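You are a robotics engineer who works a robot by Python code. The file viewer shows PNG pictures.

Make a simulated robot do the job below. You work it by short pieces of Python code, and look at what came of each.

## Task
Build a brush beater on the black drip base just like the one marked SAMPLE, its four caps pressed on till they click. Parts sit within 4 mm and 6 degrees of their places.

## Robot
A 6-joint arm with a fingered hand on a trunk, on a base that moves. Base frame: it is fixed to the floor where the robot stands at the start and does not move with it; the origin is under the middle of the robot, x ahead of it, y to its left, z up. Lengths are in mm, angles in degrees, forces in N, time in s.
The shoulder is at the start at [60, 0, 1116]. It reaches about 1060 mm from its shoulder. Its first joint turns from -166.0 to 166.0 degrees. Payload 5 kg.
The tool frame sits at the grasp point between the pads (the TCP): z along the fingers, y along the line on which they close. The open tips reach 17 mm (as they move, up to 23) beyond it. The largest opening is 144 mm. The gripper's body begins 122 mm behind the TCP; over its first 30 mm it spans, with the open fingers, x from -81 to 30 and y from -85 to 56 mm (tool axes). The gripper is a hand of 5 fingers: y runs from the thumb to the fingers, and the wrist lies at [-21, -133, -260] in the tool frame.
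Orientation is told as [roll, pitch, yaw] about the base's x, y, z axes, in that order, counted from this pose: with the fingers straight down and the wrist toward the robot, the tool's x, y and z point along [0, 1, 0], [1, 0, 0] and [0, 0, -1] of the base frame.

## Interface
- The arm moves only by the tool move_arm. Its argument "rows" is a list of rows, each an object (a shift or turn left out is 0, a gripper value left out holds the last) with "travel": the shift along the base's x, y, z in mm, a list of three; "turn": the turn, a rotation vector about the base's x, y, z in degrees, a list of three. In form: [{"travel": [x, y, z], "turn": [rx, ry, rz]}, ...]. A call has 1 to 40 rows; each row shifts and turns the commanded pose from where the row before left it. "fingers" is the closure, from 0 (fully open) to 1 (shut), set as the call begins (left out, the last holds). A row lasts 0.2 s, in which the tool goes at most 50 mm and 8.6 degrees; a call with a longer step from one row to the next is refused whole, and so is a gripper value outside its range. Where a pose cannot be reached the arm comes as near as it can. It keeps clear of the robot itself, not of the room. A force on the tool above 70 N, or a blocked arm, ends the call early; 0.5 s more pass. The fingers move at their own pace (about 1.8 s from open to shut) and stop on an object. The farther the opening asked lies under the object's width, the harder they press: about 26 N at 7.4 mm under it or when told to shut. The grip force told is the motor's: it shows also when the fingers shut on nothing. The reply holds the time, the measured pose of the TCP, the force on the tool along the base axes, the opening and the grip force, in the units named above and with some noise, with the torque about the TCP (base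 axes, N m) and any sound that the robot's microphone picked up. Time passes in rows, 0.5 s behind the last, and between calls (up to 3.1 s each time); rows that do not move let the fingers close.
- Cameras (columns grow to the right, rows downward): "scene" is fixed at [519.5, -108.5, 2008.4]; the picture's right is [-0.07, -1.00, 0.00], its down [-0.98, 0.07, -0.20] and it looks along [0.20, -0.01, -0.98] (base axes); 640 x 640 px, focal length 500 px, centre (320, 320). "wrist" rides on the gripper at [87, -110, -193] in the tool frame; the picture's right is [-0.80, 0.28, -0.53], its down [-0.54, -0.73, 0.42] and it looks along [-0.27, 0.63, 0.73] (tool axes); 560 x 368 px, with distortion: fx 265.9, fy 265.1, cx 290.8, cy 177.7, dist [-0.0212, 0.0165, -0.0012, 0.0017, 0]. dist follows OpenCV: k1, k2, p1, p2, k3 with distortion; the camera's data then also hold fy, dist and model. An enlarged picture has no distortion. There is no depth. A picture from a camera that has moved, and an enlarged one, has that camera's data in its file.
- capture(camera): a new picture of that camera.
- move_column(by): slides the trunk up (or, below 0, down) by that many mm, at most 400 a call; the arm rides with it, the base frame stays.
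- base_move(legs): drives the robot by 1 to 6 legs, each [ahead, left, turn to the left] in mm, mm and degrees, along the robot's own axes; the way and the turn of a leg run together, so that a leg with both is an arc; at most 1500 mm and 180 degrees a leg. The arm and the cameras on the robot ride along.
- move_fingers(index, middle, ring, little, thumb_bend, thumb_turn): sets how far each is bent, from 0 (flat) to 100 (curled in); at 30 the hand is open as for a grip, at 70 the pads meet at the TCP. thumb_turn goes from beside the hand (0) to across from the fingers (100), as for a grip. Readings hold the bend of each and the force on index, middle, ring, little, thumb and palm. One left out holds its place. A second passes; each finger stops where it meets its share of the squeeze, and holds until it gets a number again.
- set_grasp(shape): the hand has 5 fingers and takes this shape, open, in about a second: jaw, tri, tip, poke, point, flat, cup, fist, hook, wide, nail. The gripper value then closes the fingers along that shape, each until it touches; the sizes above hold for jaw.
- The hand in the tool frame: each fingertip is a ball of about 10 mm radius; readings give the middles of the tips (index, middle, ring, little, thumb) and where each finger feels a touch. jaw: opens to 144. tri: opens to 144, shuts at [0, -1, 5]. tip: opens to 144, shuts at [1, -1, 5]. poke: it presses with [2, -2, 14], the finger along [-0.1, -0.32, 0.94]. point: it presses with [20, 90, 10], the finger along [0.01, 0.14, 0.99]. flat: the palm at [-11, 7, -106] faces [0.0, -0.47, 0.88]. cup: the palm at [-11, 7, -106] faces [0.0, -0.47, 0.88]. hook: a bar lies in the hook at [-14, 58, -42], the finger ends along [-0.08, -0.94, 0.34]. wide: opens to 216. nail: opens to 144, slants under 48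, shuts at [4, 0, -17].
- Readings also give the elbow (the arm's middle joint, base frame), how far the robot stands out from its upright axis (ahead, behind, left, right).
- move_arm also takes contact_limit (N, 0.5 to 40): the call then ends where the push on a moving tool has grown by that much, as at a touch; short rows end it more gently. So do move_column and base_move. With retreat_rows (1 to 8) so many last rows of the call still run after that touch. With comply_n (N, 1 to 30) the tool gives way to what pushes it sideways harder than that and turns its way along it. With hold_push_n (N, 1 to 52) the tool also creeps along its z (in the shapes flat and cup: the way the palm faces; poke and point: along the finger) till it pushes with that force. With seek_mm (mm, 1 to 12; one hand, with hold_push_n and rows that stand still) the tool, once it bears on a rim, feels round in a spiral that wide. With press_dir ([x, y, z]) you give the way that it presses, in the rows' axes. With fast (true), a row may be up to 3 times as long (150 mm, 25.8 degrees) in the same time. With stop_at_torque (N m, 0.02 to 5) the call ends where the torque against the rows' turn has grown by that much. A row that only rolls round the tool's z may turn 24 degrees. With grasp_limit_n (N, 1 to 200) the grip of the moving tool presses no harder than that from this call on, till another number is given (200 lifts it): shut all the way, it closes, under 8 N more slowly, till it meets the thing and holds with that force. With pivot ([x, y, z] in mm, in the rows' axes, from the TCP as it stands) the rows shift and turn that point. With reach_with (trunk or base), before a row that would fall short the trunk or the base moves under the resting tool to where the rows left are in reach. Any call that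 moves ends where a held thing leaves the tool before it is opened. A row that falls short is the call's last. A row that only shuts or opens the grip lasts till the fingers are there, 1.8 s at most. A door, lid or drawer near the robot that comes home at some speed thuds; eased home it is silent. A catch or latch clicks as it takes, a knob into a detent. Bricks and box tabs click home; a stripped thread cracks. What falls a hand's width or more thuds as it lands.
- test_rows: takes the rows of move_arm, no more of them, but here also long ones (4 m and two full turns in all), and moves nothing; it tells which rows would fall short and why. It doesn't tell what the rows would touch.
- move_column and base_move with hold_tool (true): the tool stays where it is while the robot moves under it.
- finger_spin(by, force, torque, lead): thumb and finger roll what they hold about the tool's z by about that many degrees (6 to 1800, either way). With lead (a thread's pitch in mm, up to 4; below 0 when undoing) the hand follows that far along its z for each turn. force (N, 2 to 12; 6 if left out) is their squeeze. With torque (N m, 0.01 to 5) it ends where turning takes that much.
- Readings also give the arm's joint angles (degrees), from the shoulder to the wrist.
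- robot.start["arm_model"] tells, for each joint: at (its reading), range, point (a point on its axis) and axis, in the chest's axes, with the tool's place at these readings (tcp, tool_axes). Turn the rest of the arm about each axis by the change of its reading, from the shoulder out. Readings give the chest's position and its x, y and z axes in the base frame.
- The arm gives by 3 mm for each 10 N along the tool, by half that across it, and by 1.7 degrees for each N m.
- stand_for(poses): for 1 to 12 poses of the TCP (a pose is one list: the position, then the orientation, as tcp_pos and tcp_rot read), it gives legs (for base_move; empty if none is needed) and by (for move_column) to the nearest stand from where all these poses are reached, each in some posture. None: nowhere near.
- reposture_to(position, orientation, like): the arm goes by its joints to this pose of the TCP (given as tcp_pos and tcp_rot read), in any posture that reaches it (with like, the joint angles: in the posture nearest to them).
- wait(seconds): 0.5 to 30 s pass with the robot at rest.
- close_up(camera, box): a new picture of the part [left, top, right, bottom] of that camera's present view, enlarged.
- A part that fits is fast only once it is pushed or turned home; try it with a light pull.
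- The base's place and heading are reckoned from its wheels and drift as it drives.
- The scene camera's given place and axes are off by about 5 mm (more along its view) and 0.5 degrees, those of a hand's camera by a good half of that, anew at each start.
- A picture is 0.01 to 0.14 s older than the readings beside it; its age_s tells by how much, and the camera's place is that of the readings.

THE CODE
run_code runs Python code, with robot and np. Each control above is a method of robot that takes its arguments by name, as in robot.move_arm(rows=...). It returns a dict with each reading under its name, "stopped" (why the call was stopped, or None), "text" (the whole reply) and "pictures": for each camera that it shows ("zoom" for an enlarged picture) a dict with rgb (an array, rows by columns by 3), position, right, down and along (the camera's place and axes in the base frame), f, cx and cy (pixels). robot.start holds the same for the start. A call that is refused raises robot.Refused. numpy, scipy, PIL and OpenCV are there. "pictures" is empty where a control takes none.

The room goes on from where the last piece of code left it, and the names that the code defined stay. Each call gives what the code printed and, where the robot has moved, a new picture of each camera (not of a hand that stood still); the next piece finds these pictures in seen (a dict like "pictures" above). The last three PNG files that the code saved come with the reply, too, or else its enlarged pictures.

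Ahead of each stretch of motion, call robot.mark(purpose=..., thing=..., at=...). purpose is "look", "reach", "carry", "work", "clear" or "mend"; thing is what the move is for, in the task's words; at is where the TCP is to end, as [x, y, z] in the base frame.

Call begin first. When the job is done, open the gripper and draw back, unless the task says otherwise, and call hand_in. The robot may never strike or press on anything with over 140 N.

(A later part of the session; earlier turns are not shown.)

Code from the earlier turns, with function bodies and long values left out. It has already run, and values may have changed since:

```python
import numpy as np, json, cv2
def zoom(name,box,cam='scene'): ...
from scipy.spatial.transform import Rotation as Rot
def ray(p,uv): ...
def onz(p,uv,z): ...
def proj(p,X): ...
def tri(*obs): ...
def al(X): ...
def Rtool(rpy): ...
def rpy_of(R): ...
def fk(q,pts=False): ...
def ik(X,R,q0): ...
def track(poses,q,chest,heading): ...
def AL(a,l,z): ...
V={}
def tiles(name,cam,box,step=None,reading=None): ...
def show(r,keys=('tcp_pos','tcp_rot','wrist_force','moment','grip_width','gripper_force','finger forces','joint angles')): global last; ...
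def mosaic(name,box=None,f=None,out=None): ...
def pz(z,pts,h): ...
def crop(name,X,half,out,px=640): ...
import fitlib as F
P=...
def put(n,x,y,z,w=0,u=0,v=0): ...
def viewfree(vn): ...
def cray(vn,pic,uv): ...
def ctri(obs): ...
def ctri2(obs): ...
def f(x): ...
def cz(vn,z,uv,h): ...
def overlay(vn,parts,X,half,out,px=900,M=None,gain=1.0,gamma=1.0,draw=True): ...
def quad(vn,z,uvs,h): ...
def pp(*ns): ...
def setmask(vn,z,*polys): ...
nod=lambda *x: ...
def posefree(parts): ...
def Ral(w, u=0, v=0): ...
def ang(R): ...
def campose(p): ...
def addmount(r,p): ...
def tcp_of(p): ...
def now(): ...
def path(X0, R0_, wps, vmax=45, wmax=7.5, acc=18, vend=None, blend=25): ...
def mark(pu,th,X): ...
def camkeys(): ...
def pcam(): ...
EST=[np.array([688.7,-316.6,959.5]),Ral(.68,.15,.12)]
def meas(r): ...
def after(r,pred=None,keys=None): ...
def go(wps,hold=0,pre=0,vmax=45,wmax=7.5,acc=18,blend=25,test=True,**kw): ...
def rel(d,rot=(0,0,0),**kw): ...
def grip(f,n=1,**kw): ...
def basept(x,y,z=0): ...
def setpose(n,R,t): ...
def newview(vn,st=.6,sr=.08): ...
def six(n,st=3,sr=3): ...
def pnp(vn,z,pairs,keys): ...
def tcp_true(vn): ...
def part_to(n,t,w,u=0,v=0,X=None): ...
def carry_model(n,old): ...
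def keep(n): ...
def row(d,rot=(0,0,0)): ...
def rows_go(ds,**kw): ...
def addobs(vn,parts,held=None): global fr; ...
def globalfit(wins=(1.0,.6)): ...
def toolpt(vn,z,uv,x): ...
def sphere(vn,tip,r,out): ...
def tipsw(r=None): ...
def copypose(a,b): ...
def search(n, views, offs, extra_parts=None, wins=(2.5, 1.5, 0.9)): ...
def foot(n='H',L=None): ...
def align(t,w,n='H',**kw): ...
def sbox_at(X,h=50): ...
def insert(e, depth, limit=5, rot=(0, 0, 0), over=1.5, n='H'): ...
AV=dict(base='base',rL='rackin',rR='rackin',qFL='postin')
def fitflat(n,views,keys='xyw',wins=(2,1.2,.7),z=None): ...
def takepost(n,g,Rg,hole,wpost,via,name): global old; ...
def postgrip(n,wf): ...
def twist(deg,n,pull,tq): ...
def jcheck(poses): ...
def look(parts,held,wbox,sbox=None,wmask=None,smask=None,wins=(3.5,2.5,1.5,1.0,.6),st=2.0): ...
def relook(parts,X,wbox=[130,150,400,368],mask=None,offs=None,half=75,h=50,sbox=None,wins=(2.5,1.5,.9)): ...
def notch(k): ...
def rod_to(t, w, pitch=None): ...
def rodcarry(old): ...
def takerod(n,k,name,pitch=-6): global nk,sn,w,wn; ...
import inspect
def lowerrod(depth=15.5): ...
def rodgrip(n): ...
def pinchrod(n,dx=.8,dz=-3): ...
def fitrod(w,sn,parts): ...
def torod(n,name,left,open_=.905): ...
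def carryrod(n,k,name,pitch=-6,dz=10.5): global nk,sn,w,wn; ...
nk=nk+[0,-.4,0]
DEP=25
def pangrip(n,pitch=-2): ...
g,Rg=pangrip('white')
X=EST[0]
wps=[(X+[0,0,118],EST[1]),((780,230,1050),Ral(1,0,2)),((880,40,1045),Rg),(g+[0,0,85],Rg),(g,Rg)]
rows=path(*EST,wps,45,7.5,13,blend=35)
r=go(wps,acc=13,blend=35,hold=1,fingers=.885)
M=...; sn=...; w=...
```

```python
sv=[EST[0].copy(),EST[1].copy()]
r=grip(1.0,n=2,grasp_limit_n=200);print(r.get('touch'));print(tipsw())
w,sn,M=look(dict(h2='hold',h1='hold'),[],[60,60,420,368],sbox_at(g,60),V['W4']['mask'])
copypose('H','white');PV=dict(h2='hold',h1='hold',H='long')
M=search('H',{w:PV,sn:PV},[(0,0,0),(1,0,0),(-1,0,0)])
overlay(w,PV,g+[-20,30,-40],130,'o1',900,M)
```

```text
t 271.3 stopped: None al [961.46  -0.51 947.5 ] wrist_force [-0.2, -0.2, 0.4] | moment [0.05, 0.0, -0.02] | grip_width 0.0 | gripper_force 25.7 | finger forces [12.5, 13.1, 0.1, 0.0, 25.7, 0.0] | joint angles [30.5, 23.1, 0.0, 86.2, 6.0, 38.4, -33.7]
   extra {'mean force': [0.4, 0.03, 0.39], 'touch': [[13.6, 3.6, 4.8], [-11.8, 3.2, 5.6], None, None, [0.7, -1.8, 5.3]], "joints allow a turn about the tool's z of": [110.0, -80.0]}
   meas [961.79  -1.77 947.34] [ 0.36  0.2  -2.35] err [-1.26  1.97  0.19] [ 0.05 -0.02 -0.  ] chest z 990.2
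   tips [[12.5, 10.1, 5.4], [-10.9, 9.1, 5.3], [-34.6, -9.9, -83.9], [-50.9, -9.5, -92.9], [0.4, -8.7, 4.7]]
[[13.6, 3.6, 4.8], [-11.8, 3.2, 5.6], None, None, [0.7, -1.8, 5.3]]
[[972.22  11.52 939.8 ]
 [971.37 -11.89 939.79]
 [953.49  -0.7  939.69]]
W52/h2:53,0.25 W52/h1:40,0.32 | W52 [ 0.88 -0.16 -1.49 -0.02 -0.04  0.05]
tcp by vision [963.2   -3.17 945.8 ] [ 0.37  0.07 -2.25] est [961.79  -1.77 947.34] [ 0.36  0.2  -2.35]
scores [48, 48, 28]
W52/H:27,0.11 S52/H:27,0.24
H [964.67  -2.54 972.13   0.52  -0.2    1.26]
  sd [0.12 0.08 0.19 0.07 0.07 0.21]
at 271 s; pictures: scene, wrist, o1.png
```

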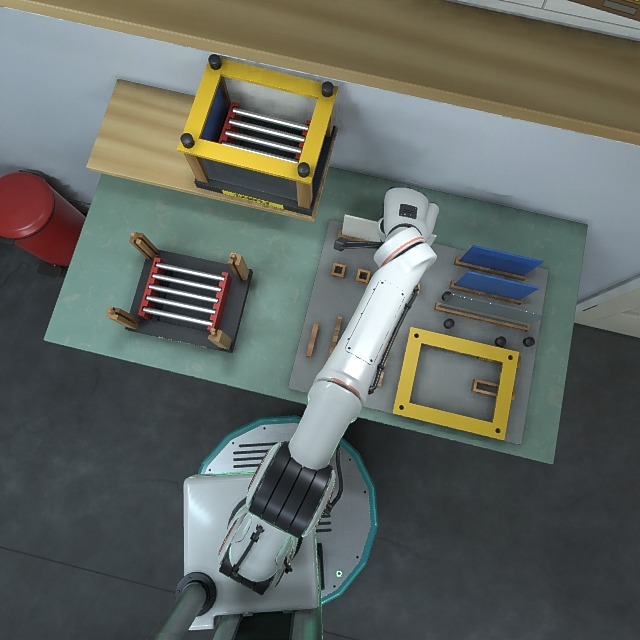

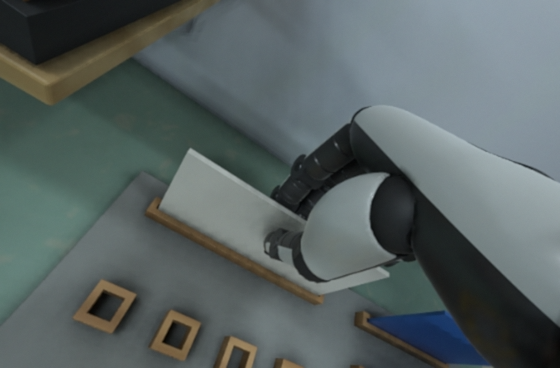

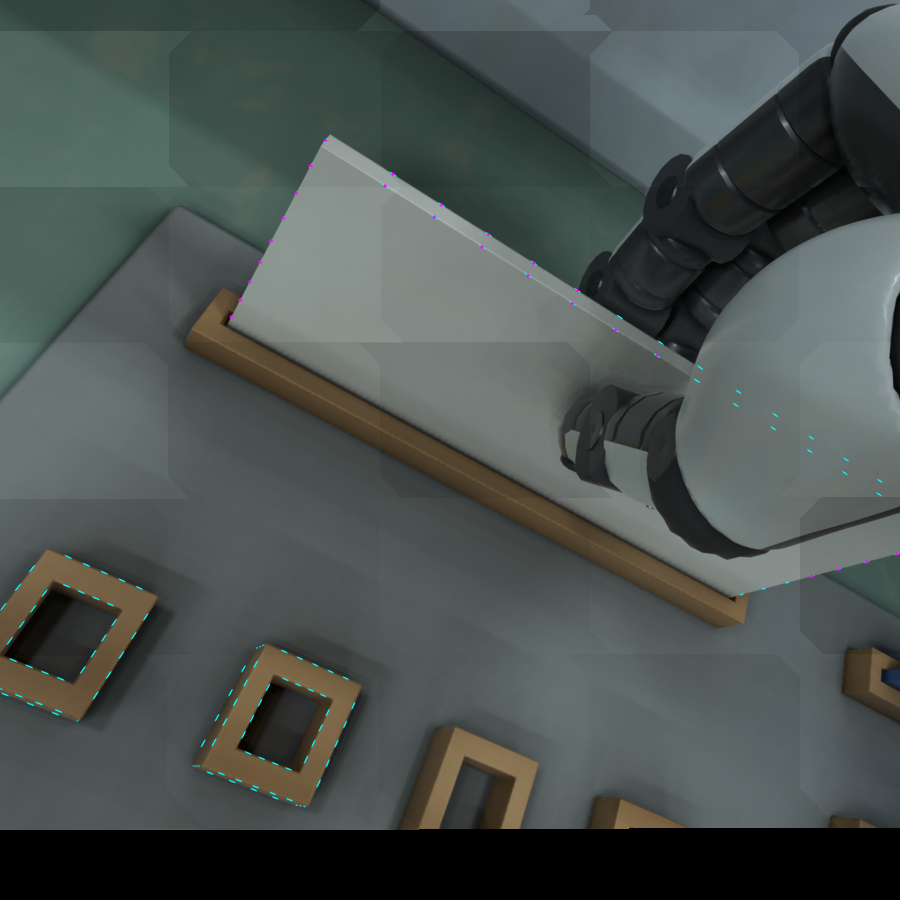

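```python
def slot(A,B):
    a=F.pose(P,A)[1];b=F.pose(P,B)[1];d=(b-a)/np.linalg.norm(b-a);pts=[]
    for n,t,s in((A,a,1),(B,b,-1)):
        R=F.pose(P,n)[0];c=max((R@[1,0,0],R@[0,-1,0]),key=lambda v:s*v@d);pts.append(t+8.8*c)
    e=pts[1]-pts[0];m=(pts[0]+pts[1])/2;m=m+d*((((a+b)/2)-m)@d)
    return m,np.degrees(np.arctan2(-e[0],e[1]))
sl,ws=slot('qFR','qFL');print(sl,ws)
e=part_to('H',[sl[0],sl[1],1016+118],ws);mark('carry','white panel',e[0]-[0,0,145]);X=EST[0];old=list(EST)
wps=[(X+[0,0,35],EST[1]),((880,20,1050),e[1]),((812,120,1124),e[1]),(e[0]+[0,-30,12],e[1]),e]
r=go(wps,acc=10,blend=25,hold=2);carry_model('H',old);print(r['fingertips'],r.get('touch'))
AP=dict(AV,H='longF')
w,sn=relook(AP,sl+[0,0,40],wbox=[80,40,440,368],sbox=[120,190,260,335],half=140,offs=[(0,0,0),(1,0,0),(-1,0,0),(0,1,0),(0,-1,0),(0,0,0,0,0,1.5),(0,0,0,0,0,-1.5),(-1,0,0,0,0,-3)])
```

```text
[801.44 407.73 991.32] 1.4852337532894613
t 276.1 stopped: None al [ 799.35  408.   1109.4 ] wrist_force [0.4, 0.2, -1.2] | moment [0.03, -0.01, 0.02] | grip_width 0.0 | gripper_force 26.1 | finger forces [12.8, 12.0, 0.1, 0.0, 24.8, 0.1] | joint angles [-17.8, 4.8, 0.0, 87.6, -43.8, 64.5, 25.4]
   extra {'mean force': [0.37, 0.25, -1.23], 'touch': [[11.1, 2.1, 5.4], [-14.2, 2.4, 4.8], None, None, [-1.5, -3.4, 4.5]], "joints allow a turn about the tool's z of": [80.0, -120.0]}
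   meas [ 798.9   408.19 1109.15] [ 1.33  0.23 -3.54] err [-1.66  1.01  1.51] [-0.09 -0.04  0.  ] chest z 991.3
[[11.1, 8.6, 5.6], [-13.5, 9.1, 6.1], [-36.5, -5.7, -92.9], [-53.4, -6.9, -100.2], [-1.8, -10.1, 4.8]] [[11.1, 2.1, 5.4], [-14.2, 2.4, 4.8], None, None, [-1.5, -3.4, 4.5]]
W53/base:40,0.65 W53/rL:41,1.40 W53/rR:32,1.92 W53/qFL:90,0.35 W53/qFR:78,0.25 | W53 [ 1.09 -0.98 -0.12  0.07 -0.13 -0.17]
tcp by vision [ 799.71  407.28 1108.96] [ 1.19  0.24 -3.52] est [ 798.9   408.19 1109.15] [ 1.33  0.23 -3.54]
scores [53, 53, 53, 53, 52, 52, 43, 26]
W53/H:45,0.15 S53/H:39,0.78
H [ 800.28  406.72 1135.04    0.57   -0.49    0.22]
  sd [0.11 0.08 0.15 0.05 0.07 0.04]
at 276 s; pictures: scene, wrist, o1.png, o2.png
```

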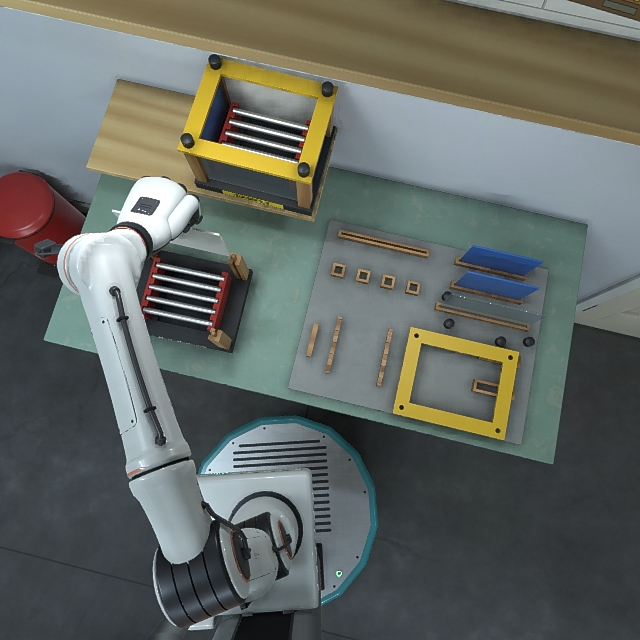

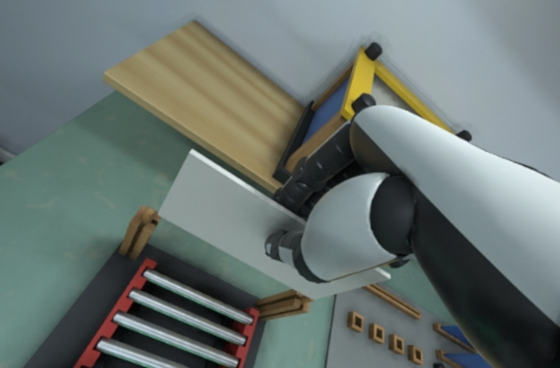

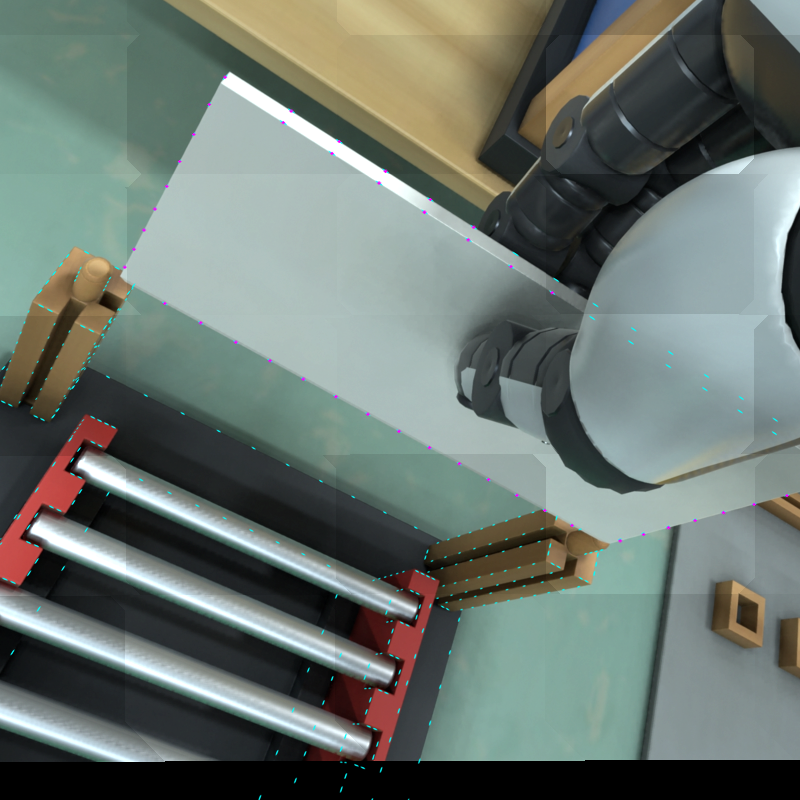

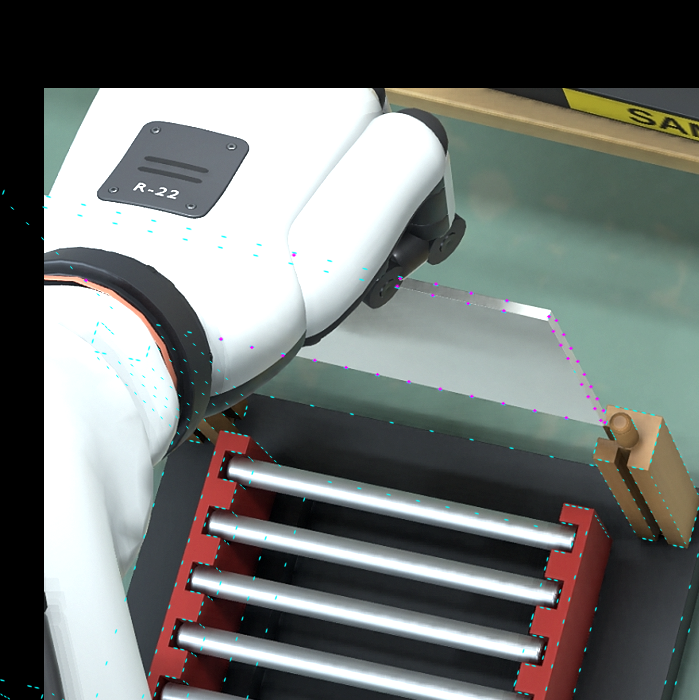

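```python
AQ={k:v for k,v in AV.items() if k not in('rL','rR')};AP=dict(AQ,H='longF')
def corners(Y):
    R,t=F.pose(P,'H');return [t+R@[0,s*Y,-P['nH']] for s in(-1,1)]
def perr(Y,A,B):
    sl,ws=slot(A,B);Rs=F.rv((0,0,ws));c=[Rs.T@(q-sl)-[0,s*Y,0] for q,s in zip(corners(Y),(-1,1))]
    print('corner errors (across, along, up):',A,c[0],B,c[1],'lean',(Rs.T@F.pose(P,'H')[0][:,2])[:2]*57.3);return c
def pan_to(sl,ws,zb,ui=0):
    Rt=F.rv((0,0,ws))@F.rv((ui,0,0));RH,tH=F.pose(P,'H');D=Rt@RH.T;t=np.array([sl[0],sl[1],zb])+Rt@[0,0,P['nH']]
    return t+D@(EST[0]-tH),D@EST[1]
perr(P['lY'],'qFR','qFL')
old=list(EST);r=go([pan_to(sl,ws,1013),pan_to(sl,ws,993.6)],acc=3,vmax=8,blend=2,hold=2);carry_model('H',old)
w,sn=relook(AP,sl+[0,0,20],wbox=[80,100,440,368],sbox=[170,215,260,335],half=140,offs=[(0,0,0),(1,0,0),(-1,0,0),(0,1,0),(0,-1,0)])
perr(P['lY'],'qFR','qFL')
overlay(w,AP,F.pose(P,'qFL')[1]+[0,-8,0],25,'o1',600,None,1.4);overlay(w,AP,F.pose(P,'qFR')[1]+[0,8,0],25,'o2',600,None,1.4);overlay(sn,AP,F.pose(P,'qFR')[1]+[0,8,0],25,'o3',600,None,1.2)
```

```text
corner errors (across, along, up): qFR [-3.29 -1.96 26.6 ] qFL [-0.03 -1.99 24.86] lean [0.23 0.48]
t 277.8 stopped: None al [ 800.25  409.12 1085.4 ] wrist_force [0.6, -0.5, -1.2] | moment [-0.01, 0.0, 0.0] | grip_width 0.0 | gripper_force 25.5 | finger forces [12.8, 12.0, 0.1, 0.1, 24.9, 0.0] | joint angles [-17.4, 4.4, 0.0, 91.4, -42.2, 59.5, 27.7]
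   extra {'mean force': [0.56, -0.18, -0.95], 'touch': [[11.6, 2.7, 4.9], [-14.6, 2.0, 4.9], None, None, [-0.5, -2.7, 5.0]], "joints allow a turn about the tool's z of": [90.0, -130.0]}
   meas [ 800.08  408.76 1085.46] [ 2.12  1.02 -3.77] err [-0.88  0.24 -0.06] [ 0.23 -0.04  0.04] chest z 991.3
W54/base:45,0.69 W54/qFL:85,0.26 W54/qFR:75,0.15 | W54 [ 1.    0.19  0.8   0.11 -0.07 -0.05]
tcp by vision [ 801.07  408.82 1086.32] [ 2.05  1.09 -3.74] est [ 800.52  408.63 1085.49] [ 2.1   0.9  -3.75]
scores [56, 56, 56, 56, 56]
W54/H:45,0.13 S54/H:33,0.58
H [ 801.52  407.88 1112.37    1.43    0.33   -0.02]
  sd [0.11 0.08 0.15 0.05 0.07 0.04]
corner errors (across, along, up): qFR [0.06 0.83 2.47] qFL [0.24 0.82 3.64] lean [-0.03 -0.33]
at 278 s; pictures: scene, wrist, o1.png, o2.png, o3.png
```

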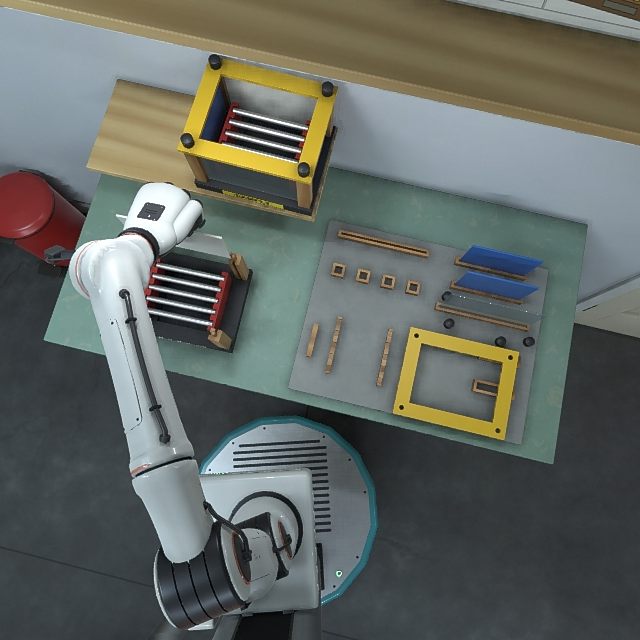

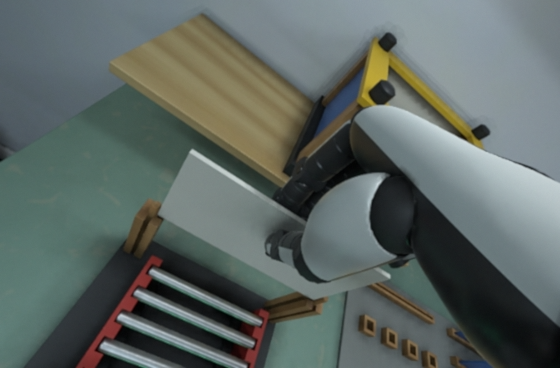

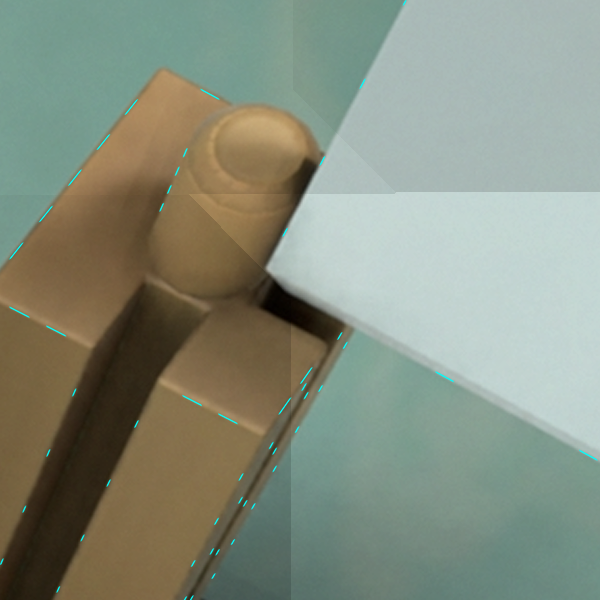

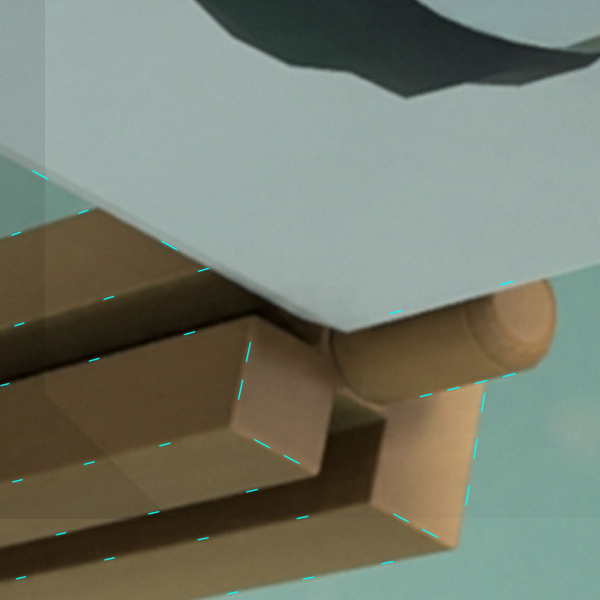

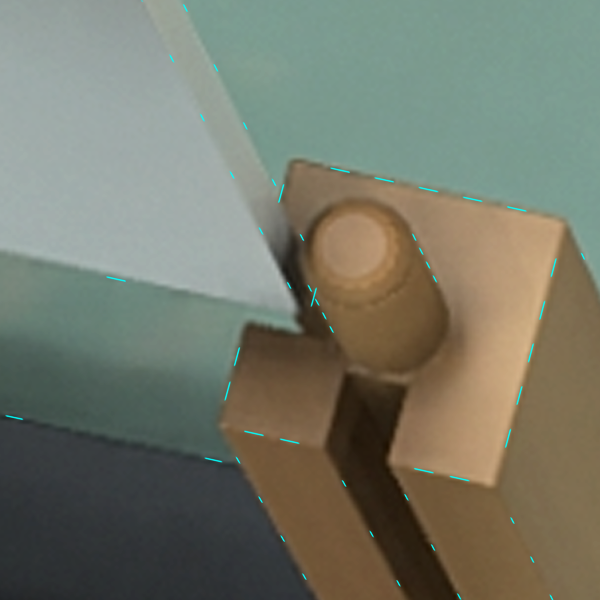

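```python
def slide(A,B,Y,limit=5,over=1.0):
    sl,ws=slot(A,B);Rs=F.rv((0,0,ws));old=list(EST);c=corners(Y);zb=(c[0][2]+c[1][2])/2
    X1,R1=pan_to(sl,ws,zb-.5);rot=Rot.from_matrix(R1@EST[1].T).as_rotvec(degrees=True)
    ds=[(X1-EST[0],rot)];rem=zb-.5-871+over;st=[1,1.5,2,2.5,3,4]
    while rem>1e-6:
        d=st.pop(0) if st else (5 if rem>9 else 2);d=min(d,rem);ds.append([0,0,-d]);rem-=d
    print('first',ds[0],len(ds))
    r=rows_go(ds,contact_limit=limit);carry_model('H',old);print('bottom z',[round(q[2],1) for q in corners(Y)],r.get('touch'));return r
r=slide('qFR','qFL',P['lY'])
```

```text
first (array([-0.09, -0.3 , -0.5 ]), array([-0.33,  0.02,  0.05])) 31
t 284.8 stopped: stopped in row 31: the force on the tool changed by as much as was asked; the commanded pose now lies on the row's line, as far along as the tool got al [801.91 407.87 965.7 ] wrist_force [-0.5, 0.2, 0.2] | moment [-0.03, 0.01, -0.01] | grip_width 0.0 | gripper_force 26.3 | finger forces [12.3, 12.3, 0.1, 0.0, 24.8, 0.1] | joint angles [-17.5, 7.5, 0.0, 104.9, -46.9, 42.9, 45.0]
   extra {'touch': [[11.0, 2.2, 4.6], [-13.0, 1.1, 4.6], None, None, [-1.6, -1.2, 5.3]], "joints allow a turn about the tool's z of": [110.0, -20.0], 'stopped in row 31': "the force on the tool changed by as much as was asked; the commanded pose now lies on the row's line, as far along as the tool got"}
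   meas [800.9  407.16 964.83] [ 2.1   0.48 -3.8 ] err [-0.08 -1.36  2.88] [-0.28 -0.08 -0.03] chest z 991.3
bottom z [873.4, 872.4] [[11.0, 2.2, 4.6], [-13.0, 1.1, 4.6], None, None, [-1.6, -1.2, 5.3]]
at 285 s; pictures: scene, wrist
```

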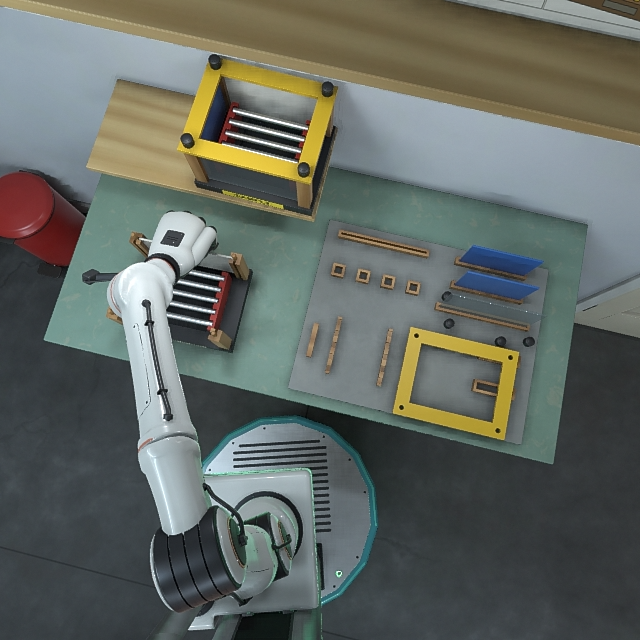

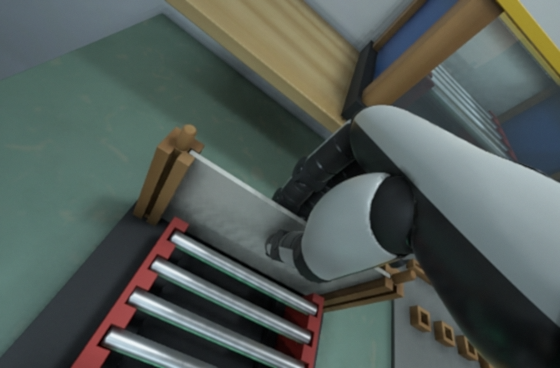

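```python
w,sn=relook(dict(AQ,H='long'),sl+[0,0,-20],wbox=[80,100,440,368],sbox=[120,215,260,335],half=140,offs=[(0,0,0),(0,0,-1.5),(1,0,0),(-1,0,0)])
perr(P['lY'],'qFR','qFL')
overlay(w,dict(AQ,H='long'),F.pose(P,'qFL')[1]+[0,-12,-30],55,'o1',800,None,1.6)
pp('glass','bl1','bl2');print([k[:-2] for k in P if k.endswith('.x')])
```

```text
W55/base:33,0.57 W55/qFL:67,0.74 W55/qFR:45,0.35 | W55 [ 1.53  1.69 -0.16 -0.03 -0.19 -0.24]
tcp by vision [801.71 407.53 964.26] [ 1.85  0.48 -3.9 ] est [800.9  407.16 964.83] [ 2.1   0.48 -3.8 ]
scores [21, 20, 20, 18]
W55/H:12,0.10 S55/H:14,0.48
H [801.97 406.86 990.04   2.11   0.4    1.97]
  sd [0.4  9.53 0.36 0.17 0.3  1.55]
corner errors (across, along, up): qFR [  -2.43    0.06 -120.06] qFL [  -4.64    0.04 -118.36] lean [ 1.96 -0.46]
glass [ 847.47 -263.91  972.33    0.48    0.      1.47]
bl1 [ 904.15 -263.38  972.23    0.45    0.     -0.07]
bl2 [ 964.09 -262.9   972.21    0.48    0.     -0.07]
['frame', 'base', 'pA', 'pB', 'pC', 'pD', 'r2', 'r1', 'white', 'bl2', 'bl1', 'glass', 'd0', 'd1', 'd2', 'd3', 'd4', 'h1', 'h2', 'c0', 'c1', 'c2', 'c3', 'H', 'H4', 'H5', 'rL', 'H_8', 'rR', 'qFL', 'qFR', 'qNL', 'qNR', 'frame2', 'd0_0', 'd1_0', 'd2_0', 'd3_0', 'd4_0', 'frame0']
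at 285 s; pictures: o2.png, o1.png
```

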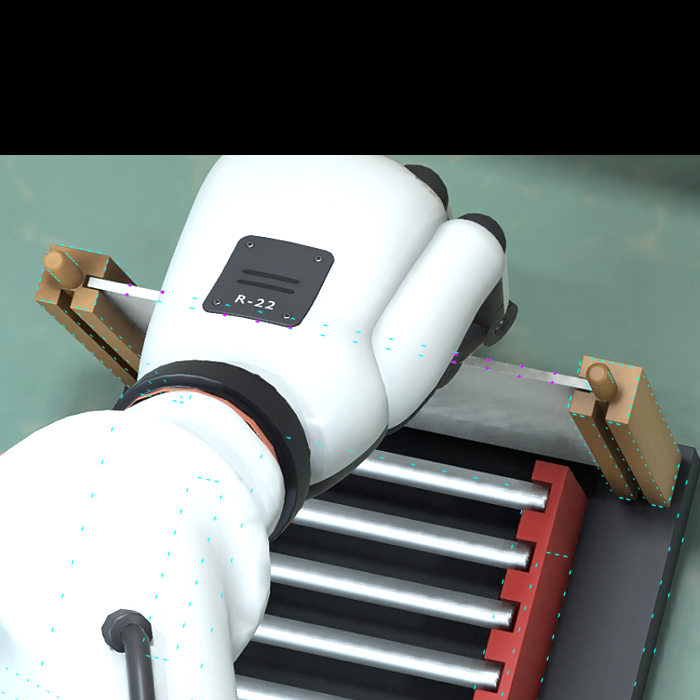

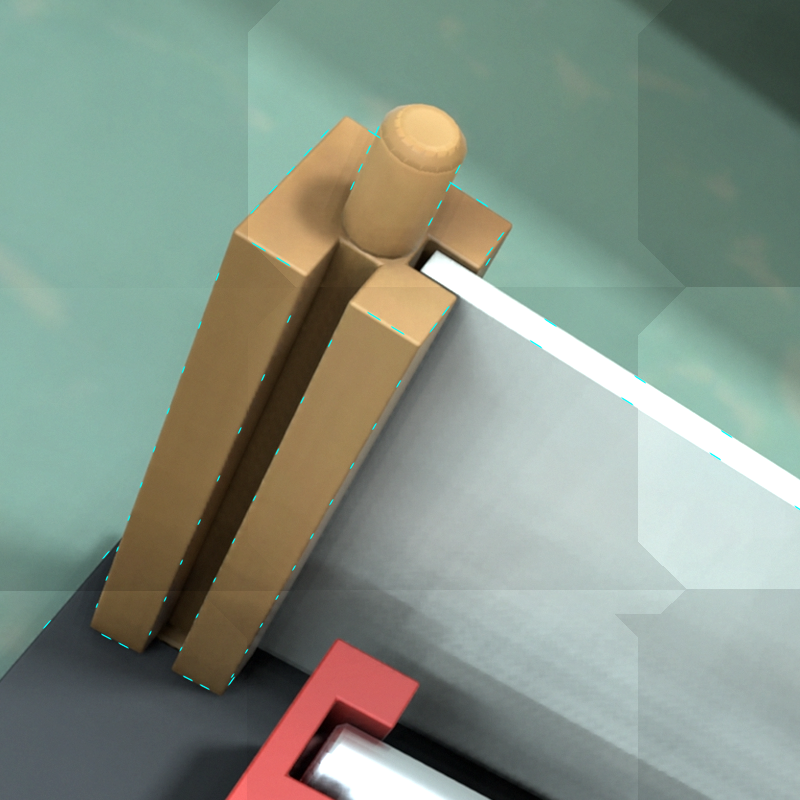

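```python
put('white',sl[0],sl[1],990,ws)
def topanel(n,name,via,thing):
    mark('clear',thing,EST[0]+[0,0,85])
    grip(.885)
    g,Rg=pangrip(n);mark('reach',name,g);X=EST[0]
    wps=[(X+[0,0,88],EST[1])]+via(Rg)+[(g+[0,0,85],Rg),(g,Rg)]
    r=go(wps,acc=13,blend=30,hold=1);print(r['fingertips'],r.get('touch'));return g
g=topanel('glass','glass panel',lambda R:[((820,120,1052),R)],'white panel')
TV=dict(bl1='short',bl2='short',c0='cap',c1='cap',glass='glass')
w,sn,M=look(TV,[],[60,60,440,368],sbox_at(g,70),V['W4']['mask'])
overlay(w,TV,g+[0,30,-30],140,'o1',900,M);print(tipsw())
tiles(sn,'scene',[115,220,260,360]);overlay(sn,dict(AQ,white='long'),basept(0,0,70),150,'o2',800)
```

```text
t 286.3 stopped: None al [801.94 407.77 965.5 ] wrist_force [0.4, 0.2, 0.8] | moment [0.01, 0.01, -0.01] | grip_width 17.2 | gripper_force 0.0 | finger forces [0.0, 0.1, 0.1, 0.1, 0.0, 0.1] | joint angles [-17.5, 7.5, 0.0, 104.9, -46.9, 42.8, 45.0]
   extra {'mean force': [-0.21, 0.05, 0.47], "joints allow a turn about the tool's z of": [110.0, -20.0]}
   meas [800.92 407.1  964.59] [ 2.11  0.47 -3.79] err [-0.79 -0.43  0.33] [-0.03  0.11  0.26] chest z 991.3
   tips [[11.9, 18.1, 6.4], [-11.8, 18.9, 6.0], [-34.6, -10.2, -83.5], [-51.9, -10.8, -91.1], [0.0, -20.3, 4.8]]
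t 291.9 stopped: None al [ 846.97 -263.33  948.6 ] wrist_force [0.9, 0.5, 0.0] | moment [-0.03, -0.01, 0.02] | grip_width 17.2 | gripper_force 0.1 | finger forces [0.0, 0.1, 0.1, 0.0, 0.0, 0.1] | joint angles [58.3, 26.7, 0.0, 80.1, 17.9, 56.6, -73.5]
   extra {"joints allow a turn about the tool's z of": [140.0, -60.0]}
   meas [ 847.75 -263.92  947.94] [ 0.86  0.27 -0.41] err [ 0.92 -0.01  0.6 ] [0.27 0.12 0.37] chest z 990.3
[[11.9, 18.1, 6.4], [-11.8, 18.9, 6.0], [-35.4, -9.9, -78.9], [-50.8, -12.2, -88.4], [0.0, -20.3, 4.8]] None
W56/bl1:17,1.40 W56/bl2:31,0.30 W56/c0:27,0.45 W56/c1:32,0.88 W56/glass:28,0.36 | W56 [-3.47  0.56 -0.38  0.02 -0.4  -0.06]
tcp by vision [ 846.31 -263.99  947.67] [ 0.85  0.26 -0.72] est [ 847.29 -263.91  947.64] [ 0.67  0.14 -0.47]
[[ 864.43 -251.08  938.96]
 [ 865.58 -274.77  939.26]
 [ 826.2  -263.56  940.02]]
at 292 s; pictures: scene, wrist, o1.png, o2.png
```

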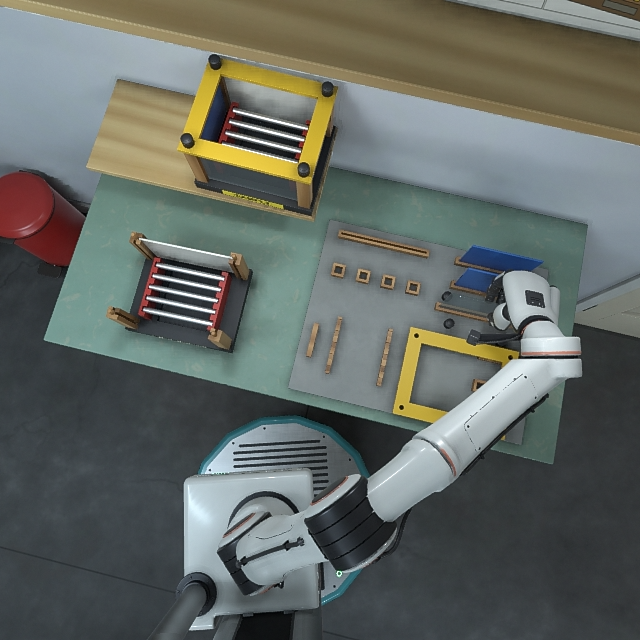

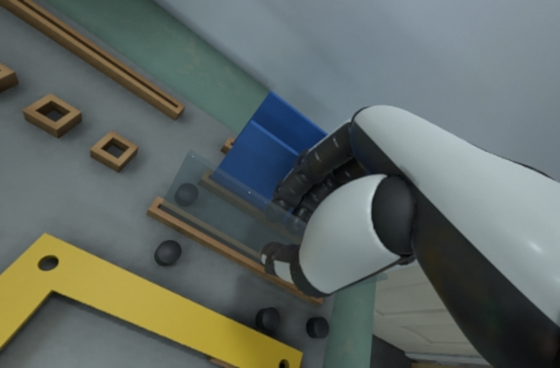

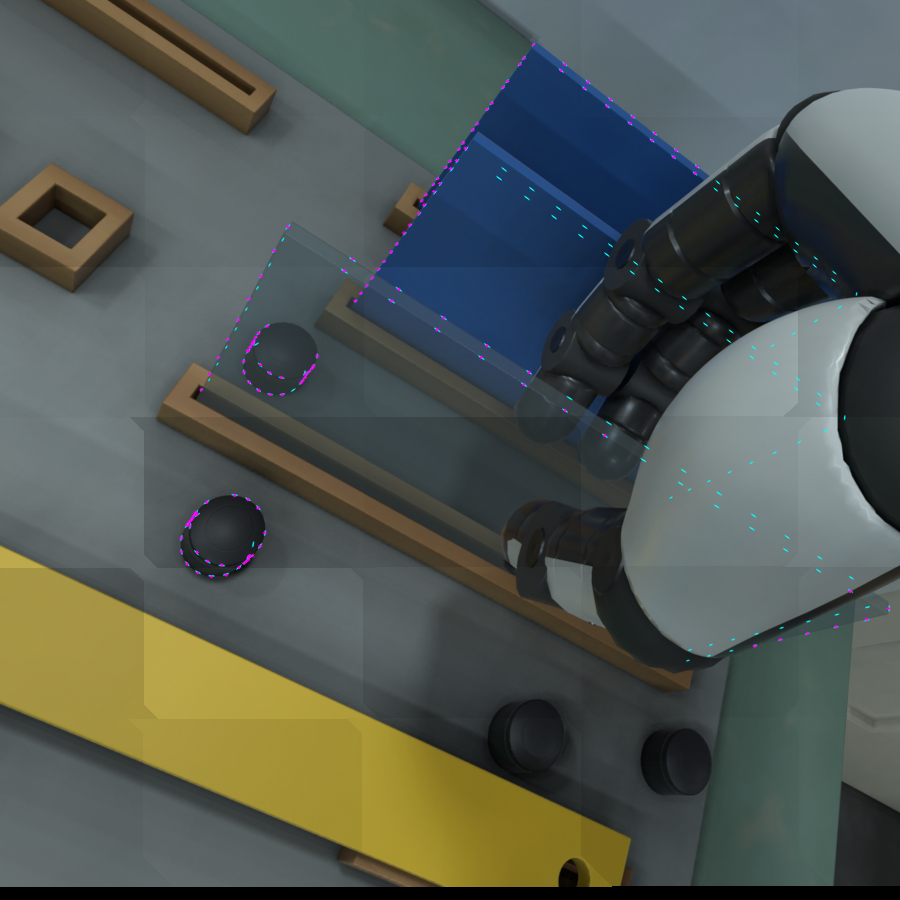

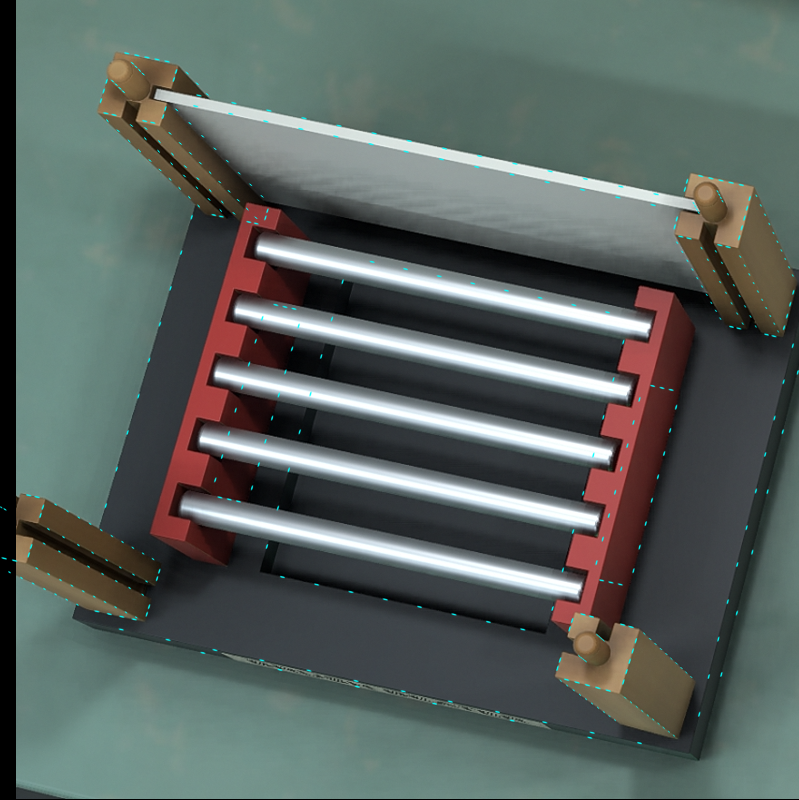

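```python
TV=dict(bl2='short',c0='cap',c1='cap',glass='glass',frame='frame')
w,sn,M=look(TV,[],[20,60,440,368],[420,225,560,345],V['W4']['mask'])
TV['bl1']='short'
M=search('bl1',{w:TV,sn:TV},[(0,0,0),(3,0,0,0,0,1.5),(6,0,0,0,0,3),(9,0,0,0,0,4.5),(12,0,0,0,0,6)])
overlay(w,TV,g+[40,30,-10],90,'o1',900,M,1.5);overlay(sn,TV,g+[50,30,-10],120,'o2',900,M,1.2);print(tipsw())
```

```text
W57/bl2:31,0.39 W57/c0:27,0.33 W57/c1:32,0.40 W57/glass:29,0.48 W57/frame:39,0.89 | W57 [-3.29  0.66 -0.6   0.01 -0.4  -0.07]
tcp by vision [ 846.5  -263.93  947.47] [ 0.85  0.25 -0.73] est [ 846.31 -263.99  947.67] [ 0.85  0.26 -0.72]
scores [42, 42, 27, 25, 24]
W57/bl1:27,0.29 S57/bl1:28,0.23
bl1 [ 911.75 -263.18  971.67    0.45   -0.09    4.2 ]
  sd [0.26 0.08 0.21 0.24 0.09 0.31]
[[ 864.63 -251.03  938.76]
 [ 865.77 -274.71  939.06]
 [ 826.39 -263.5   939.81]]
at 292 s; pictures: o1.png, o2.png
```

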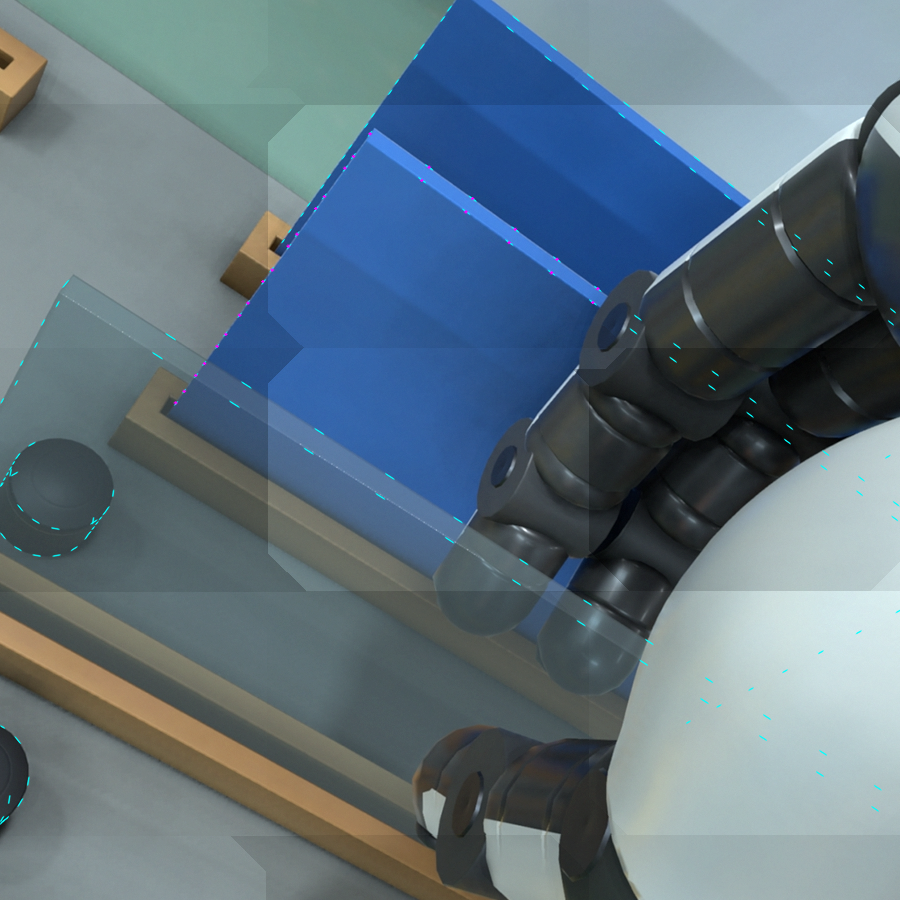

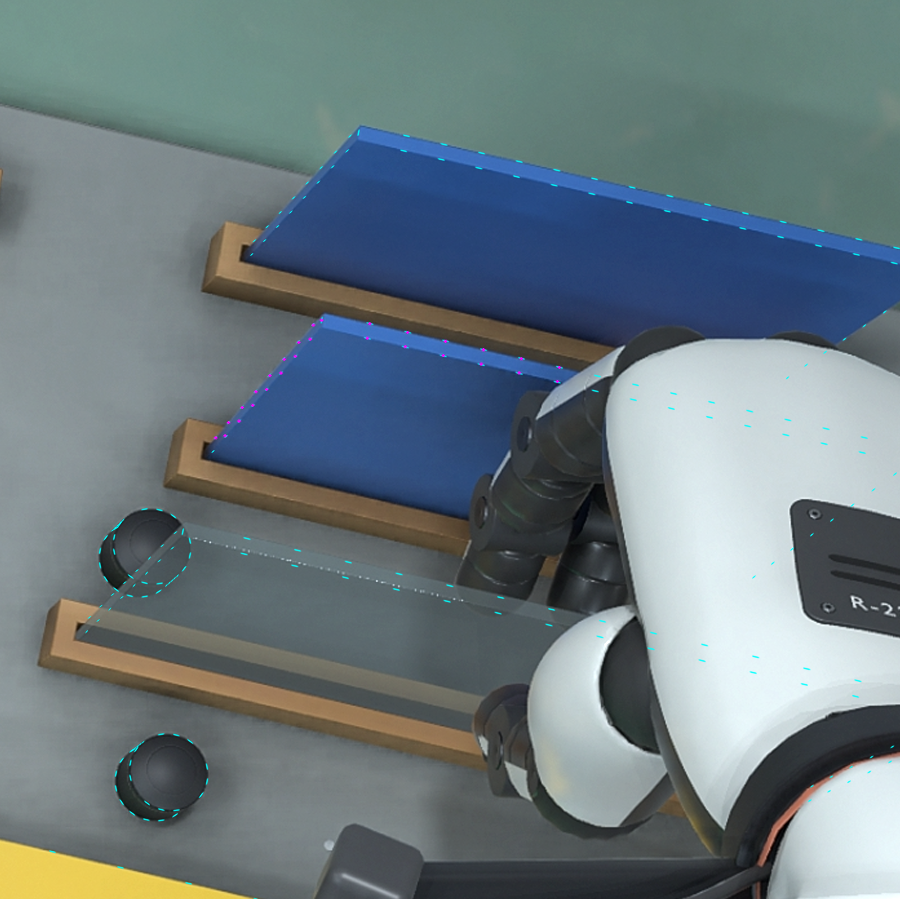

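```python
r=grip(1.0,n=2);print(r.get('touch'));print(tipsw())
TV=dict(bl2='short',c0='cap',c1='cap',frame='frame')
w,sn,M=look(TV,[],[20,60,440,368],[420,225,560,345],V['W4']['mask'])
copypose('H','glass');PV=dict(TV,H='glass')
M=search('H',{w:PV,sn:PV},[(0,0,0),(1,0,0),(-1,0,0),(-2,0,0,0,0,-1),(2,0,0,0,0,1)])
PV['bl1']='short'
search('bl1',{w:PV,sn:PV},[(0,0,0),(-3,0,0,0,0,-1.5),(-7.5,0,0,0,0,-4.2)])
overlay(w,PV,g+[0,30,-30],140,'o1',900,M,1.5);print(EST[1].T@(F.pose(P,'H')[1]-EST[0]))
```

```text
t 293.6 stopped: None al [ 847.22 -263.46  948.2 ] wrist_force [0.5, -0.2, 0.3] | moment [0.01, -0.04, -0.05] | grip_width 0.9 | gripper_force 26.2 | finger forces [11.5, 10.9, 0.0, 0.0, 22.0, 0.0] | joint angles [58.3, 26.7, 0.0, 80.1, 18.0, 56.5, -73.6]
   extra {'mean force': [0.14, 0.04, 0.25], 'touch': [[11.1, 0.3, 5.2], [-12.1, 0.8, 2.5], None, None, [-0.2, -3.1, 4.6]], "joints allow a turn about the tool's z of": [140.0, -60.0]}
   meas [ 848.05 -264.01  947.6 ] [ 0.87  0.29 -0.43] err [ 1.55 -0.08  0.13] [0.04 0.3  0.02] chest z 990.3
   tips [[11.3, 7.9, 5.8], [-11.4, 8.1, 4.9], [-35.2, -8.4, -87.0], [-51.5, -10.0, -97.1], [-0.4, -11.5, 2.6]]
[[11.1, 0.3, 5.2], [-12.1, 0.8, 2.5], None, None, [-0.2, -3.1, 4.6]]
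[[ 855.93 -251.85  939.32]
 [ 856.47 -274.55  940.11]
 [ 836.69 -263.86  942.32]]
W58/bl2:31,0.34 W58/c0:27,0.45 W58/c1:32,0.42 W58/frame:39,0.25 | W58 [-1.84  0.68  0.42  0.   -0.05 -0.06]
tcp by vision [ 847.1  -264.01  947.51] [ 0.88  0.28 -0.41] est [ 848.05 -264.01  947.6 ] [ 0.87  0.29 -0.43]
scores [48, 48, 47, 26, 23]
W58/H:32,0.20 S58/H:36,0.61
H [ 846.37 -263.93  972.72    0.54   -0.16    1.41]
  sd [0.09 0.07 0.15 0.05 0.07 0.11]
scores [43, 23, 20]
W58/bl1:27,0.25 S58/bl1:28,0.29
bl1 [ 911.57 -263.11  972.39    0.41   -0.13    4.04]
  sd [0.25 0.08 0.21 0.24 0.09 0.31]
[  0.21  -0.55 -25.22]
at 294 s; pictures: scene, wrist, o1.png
```

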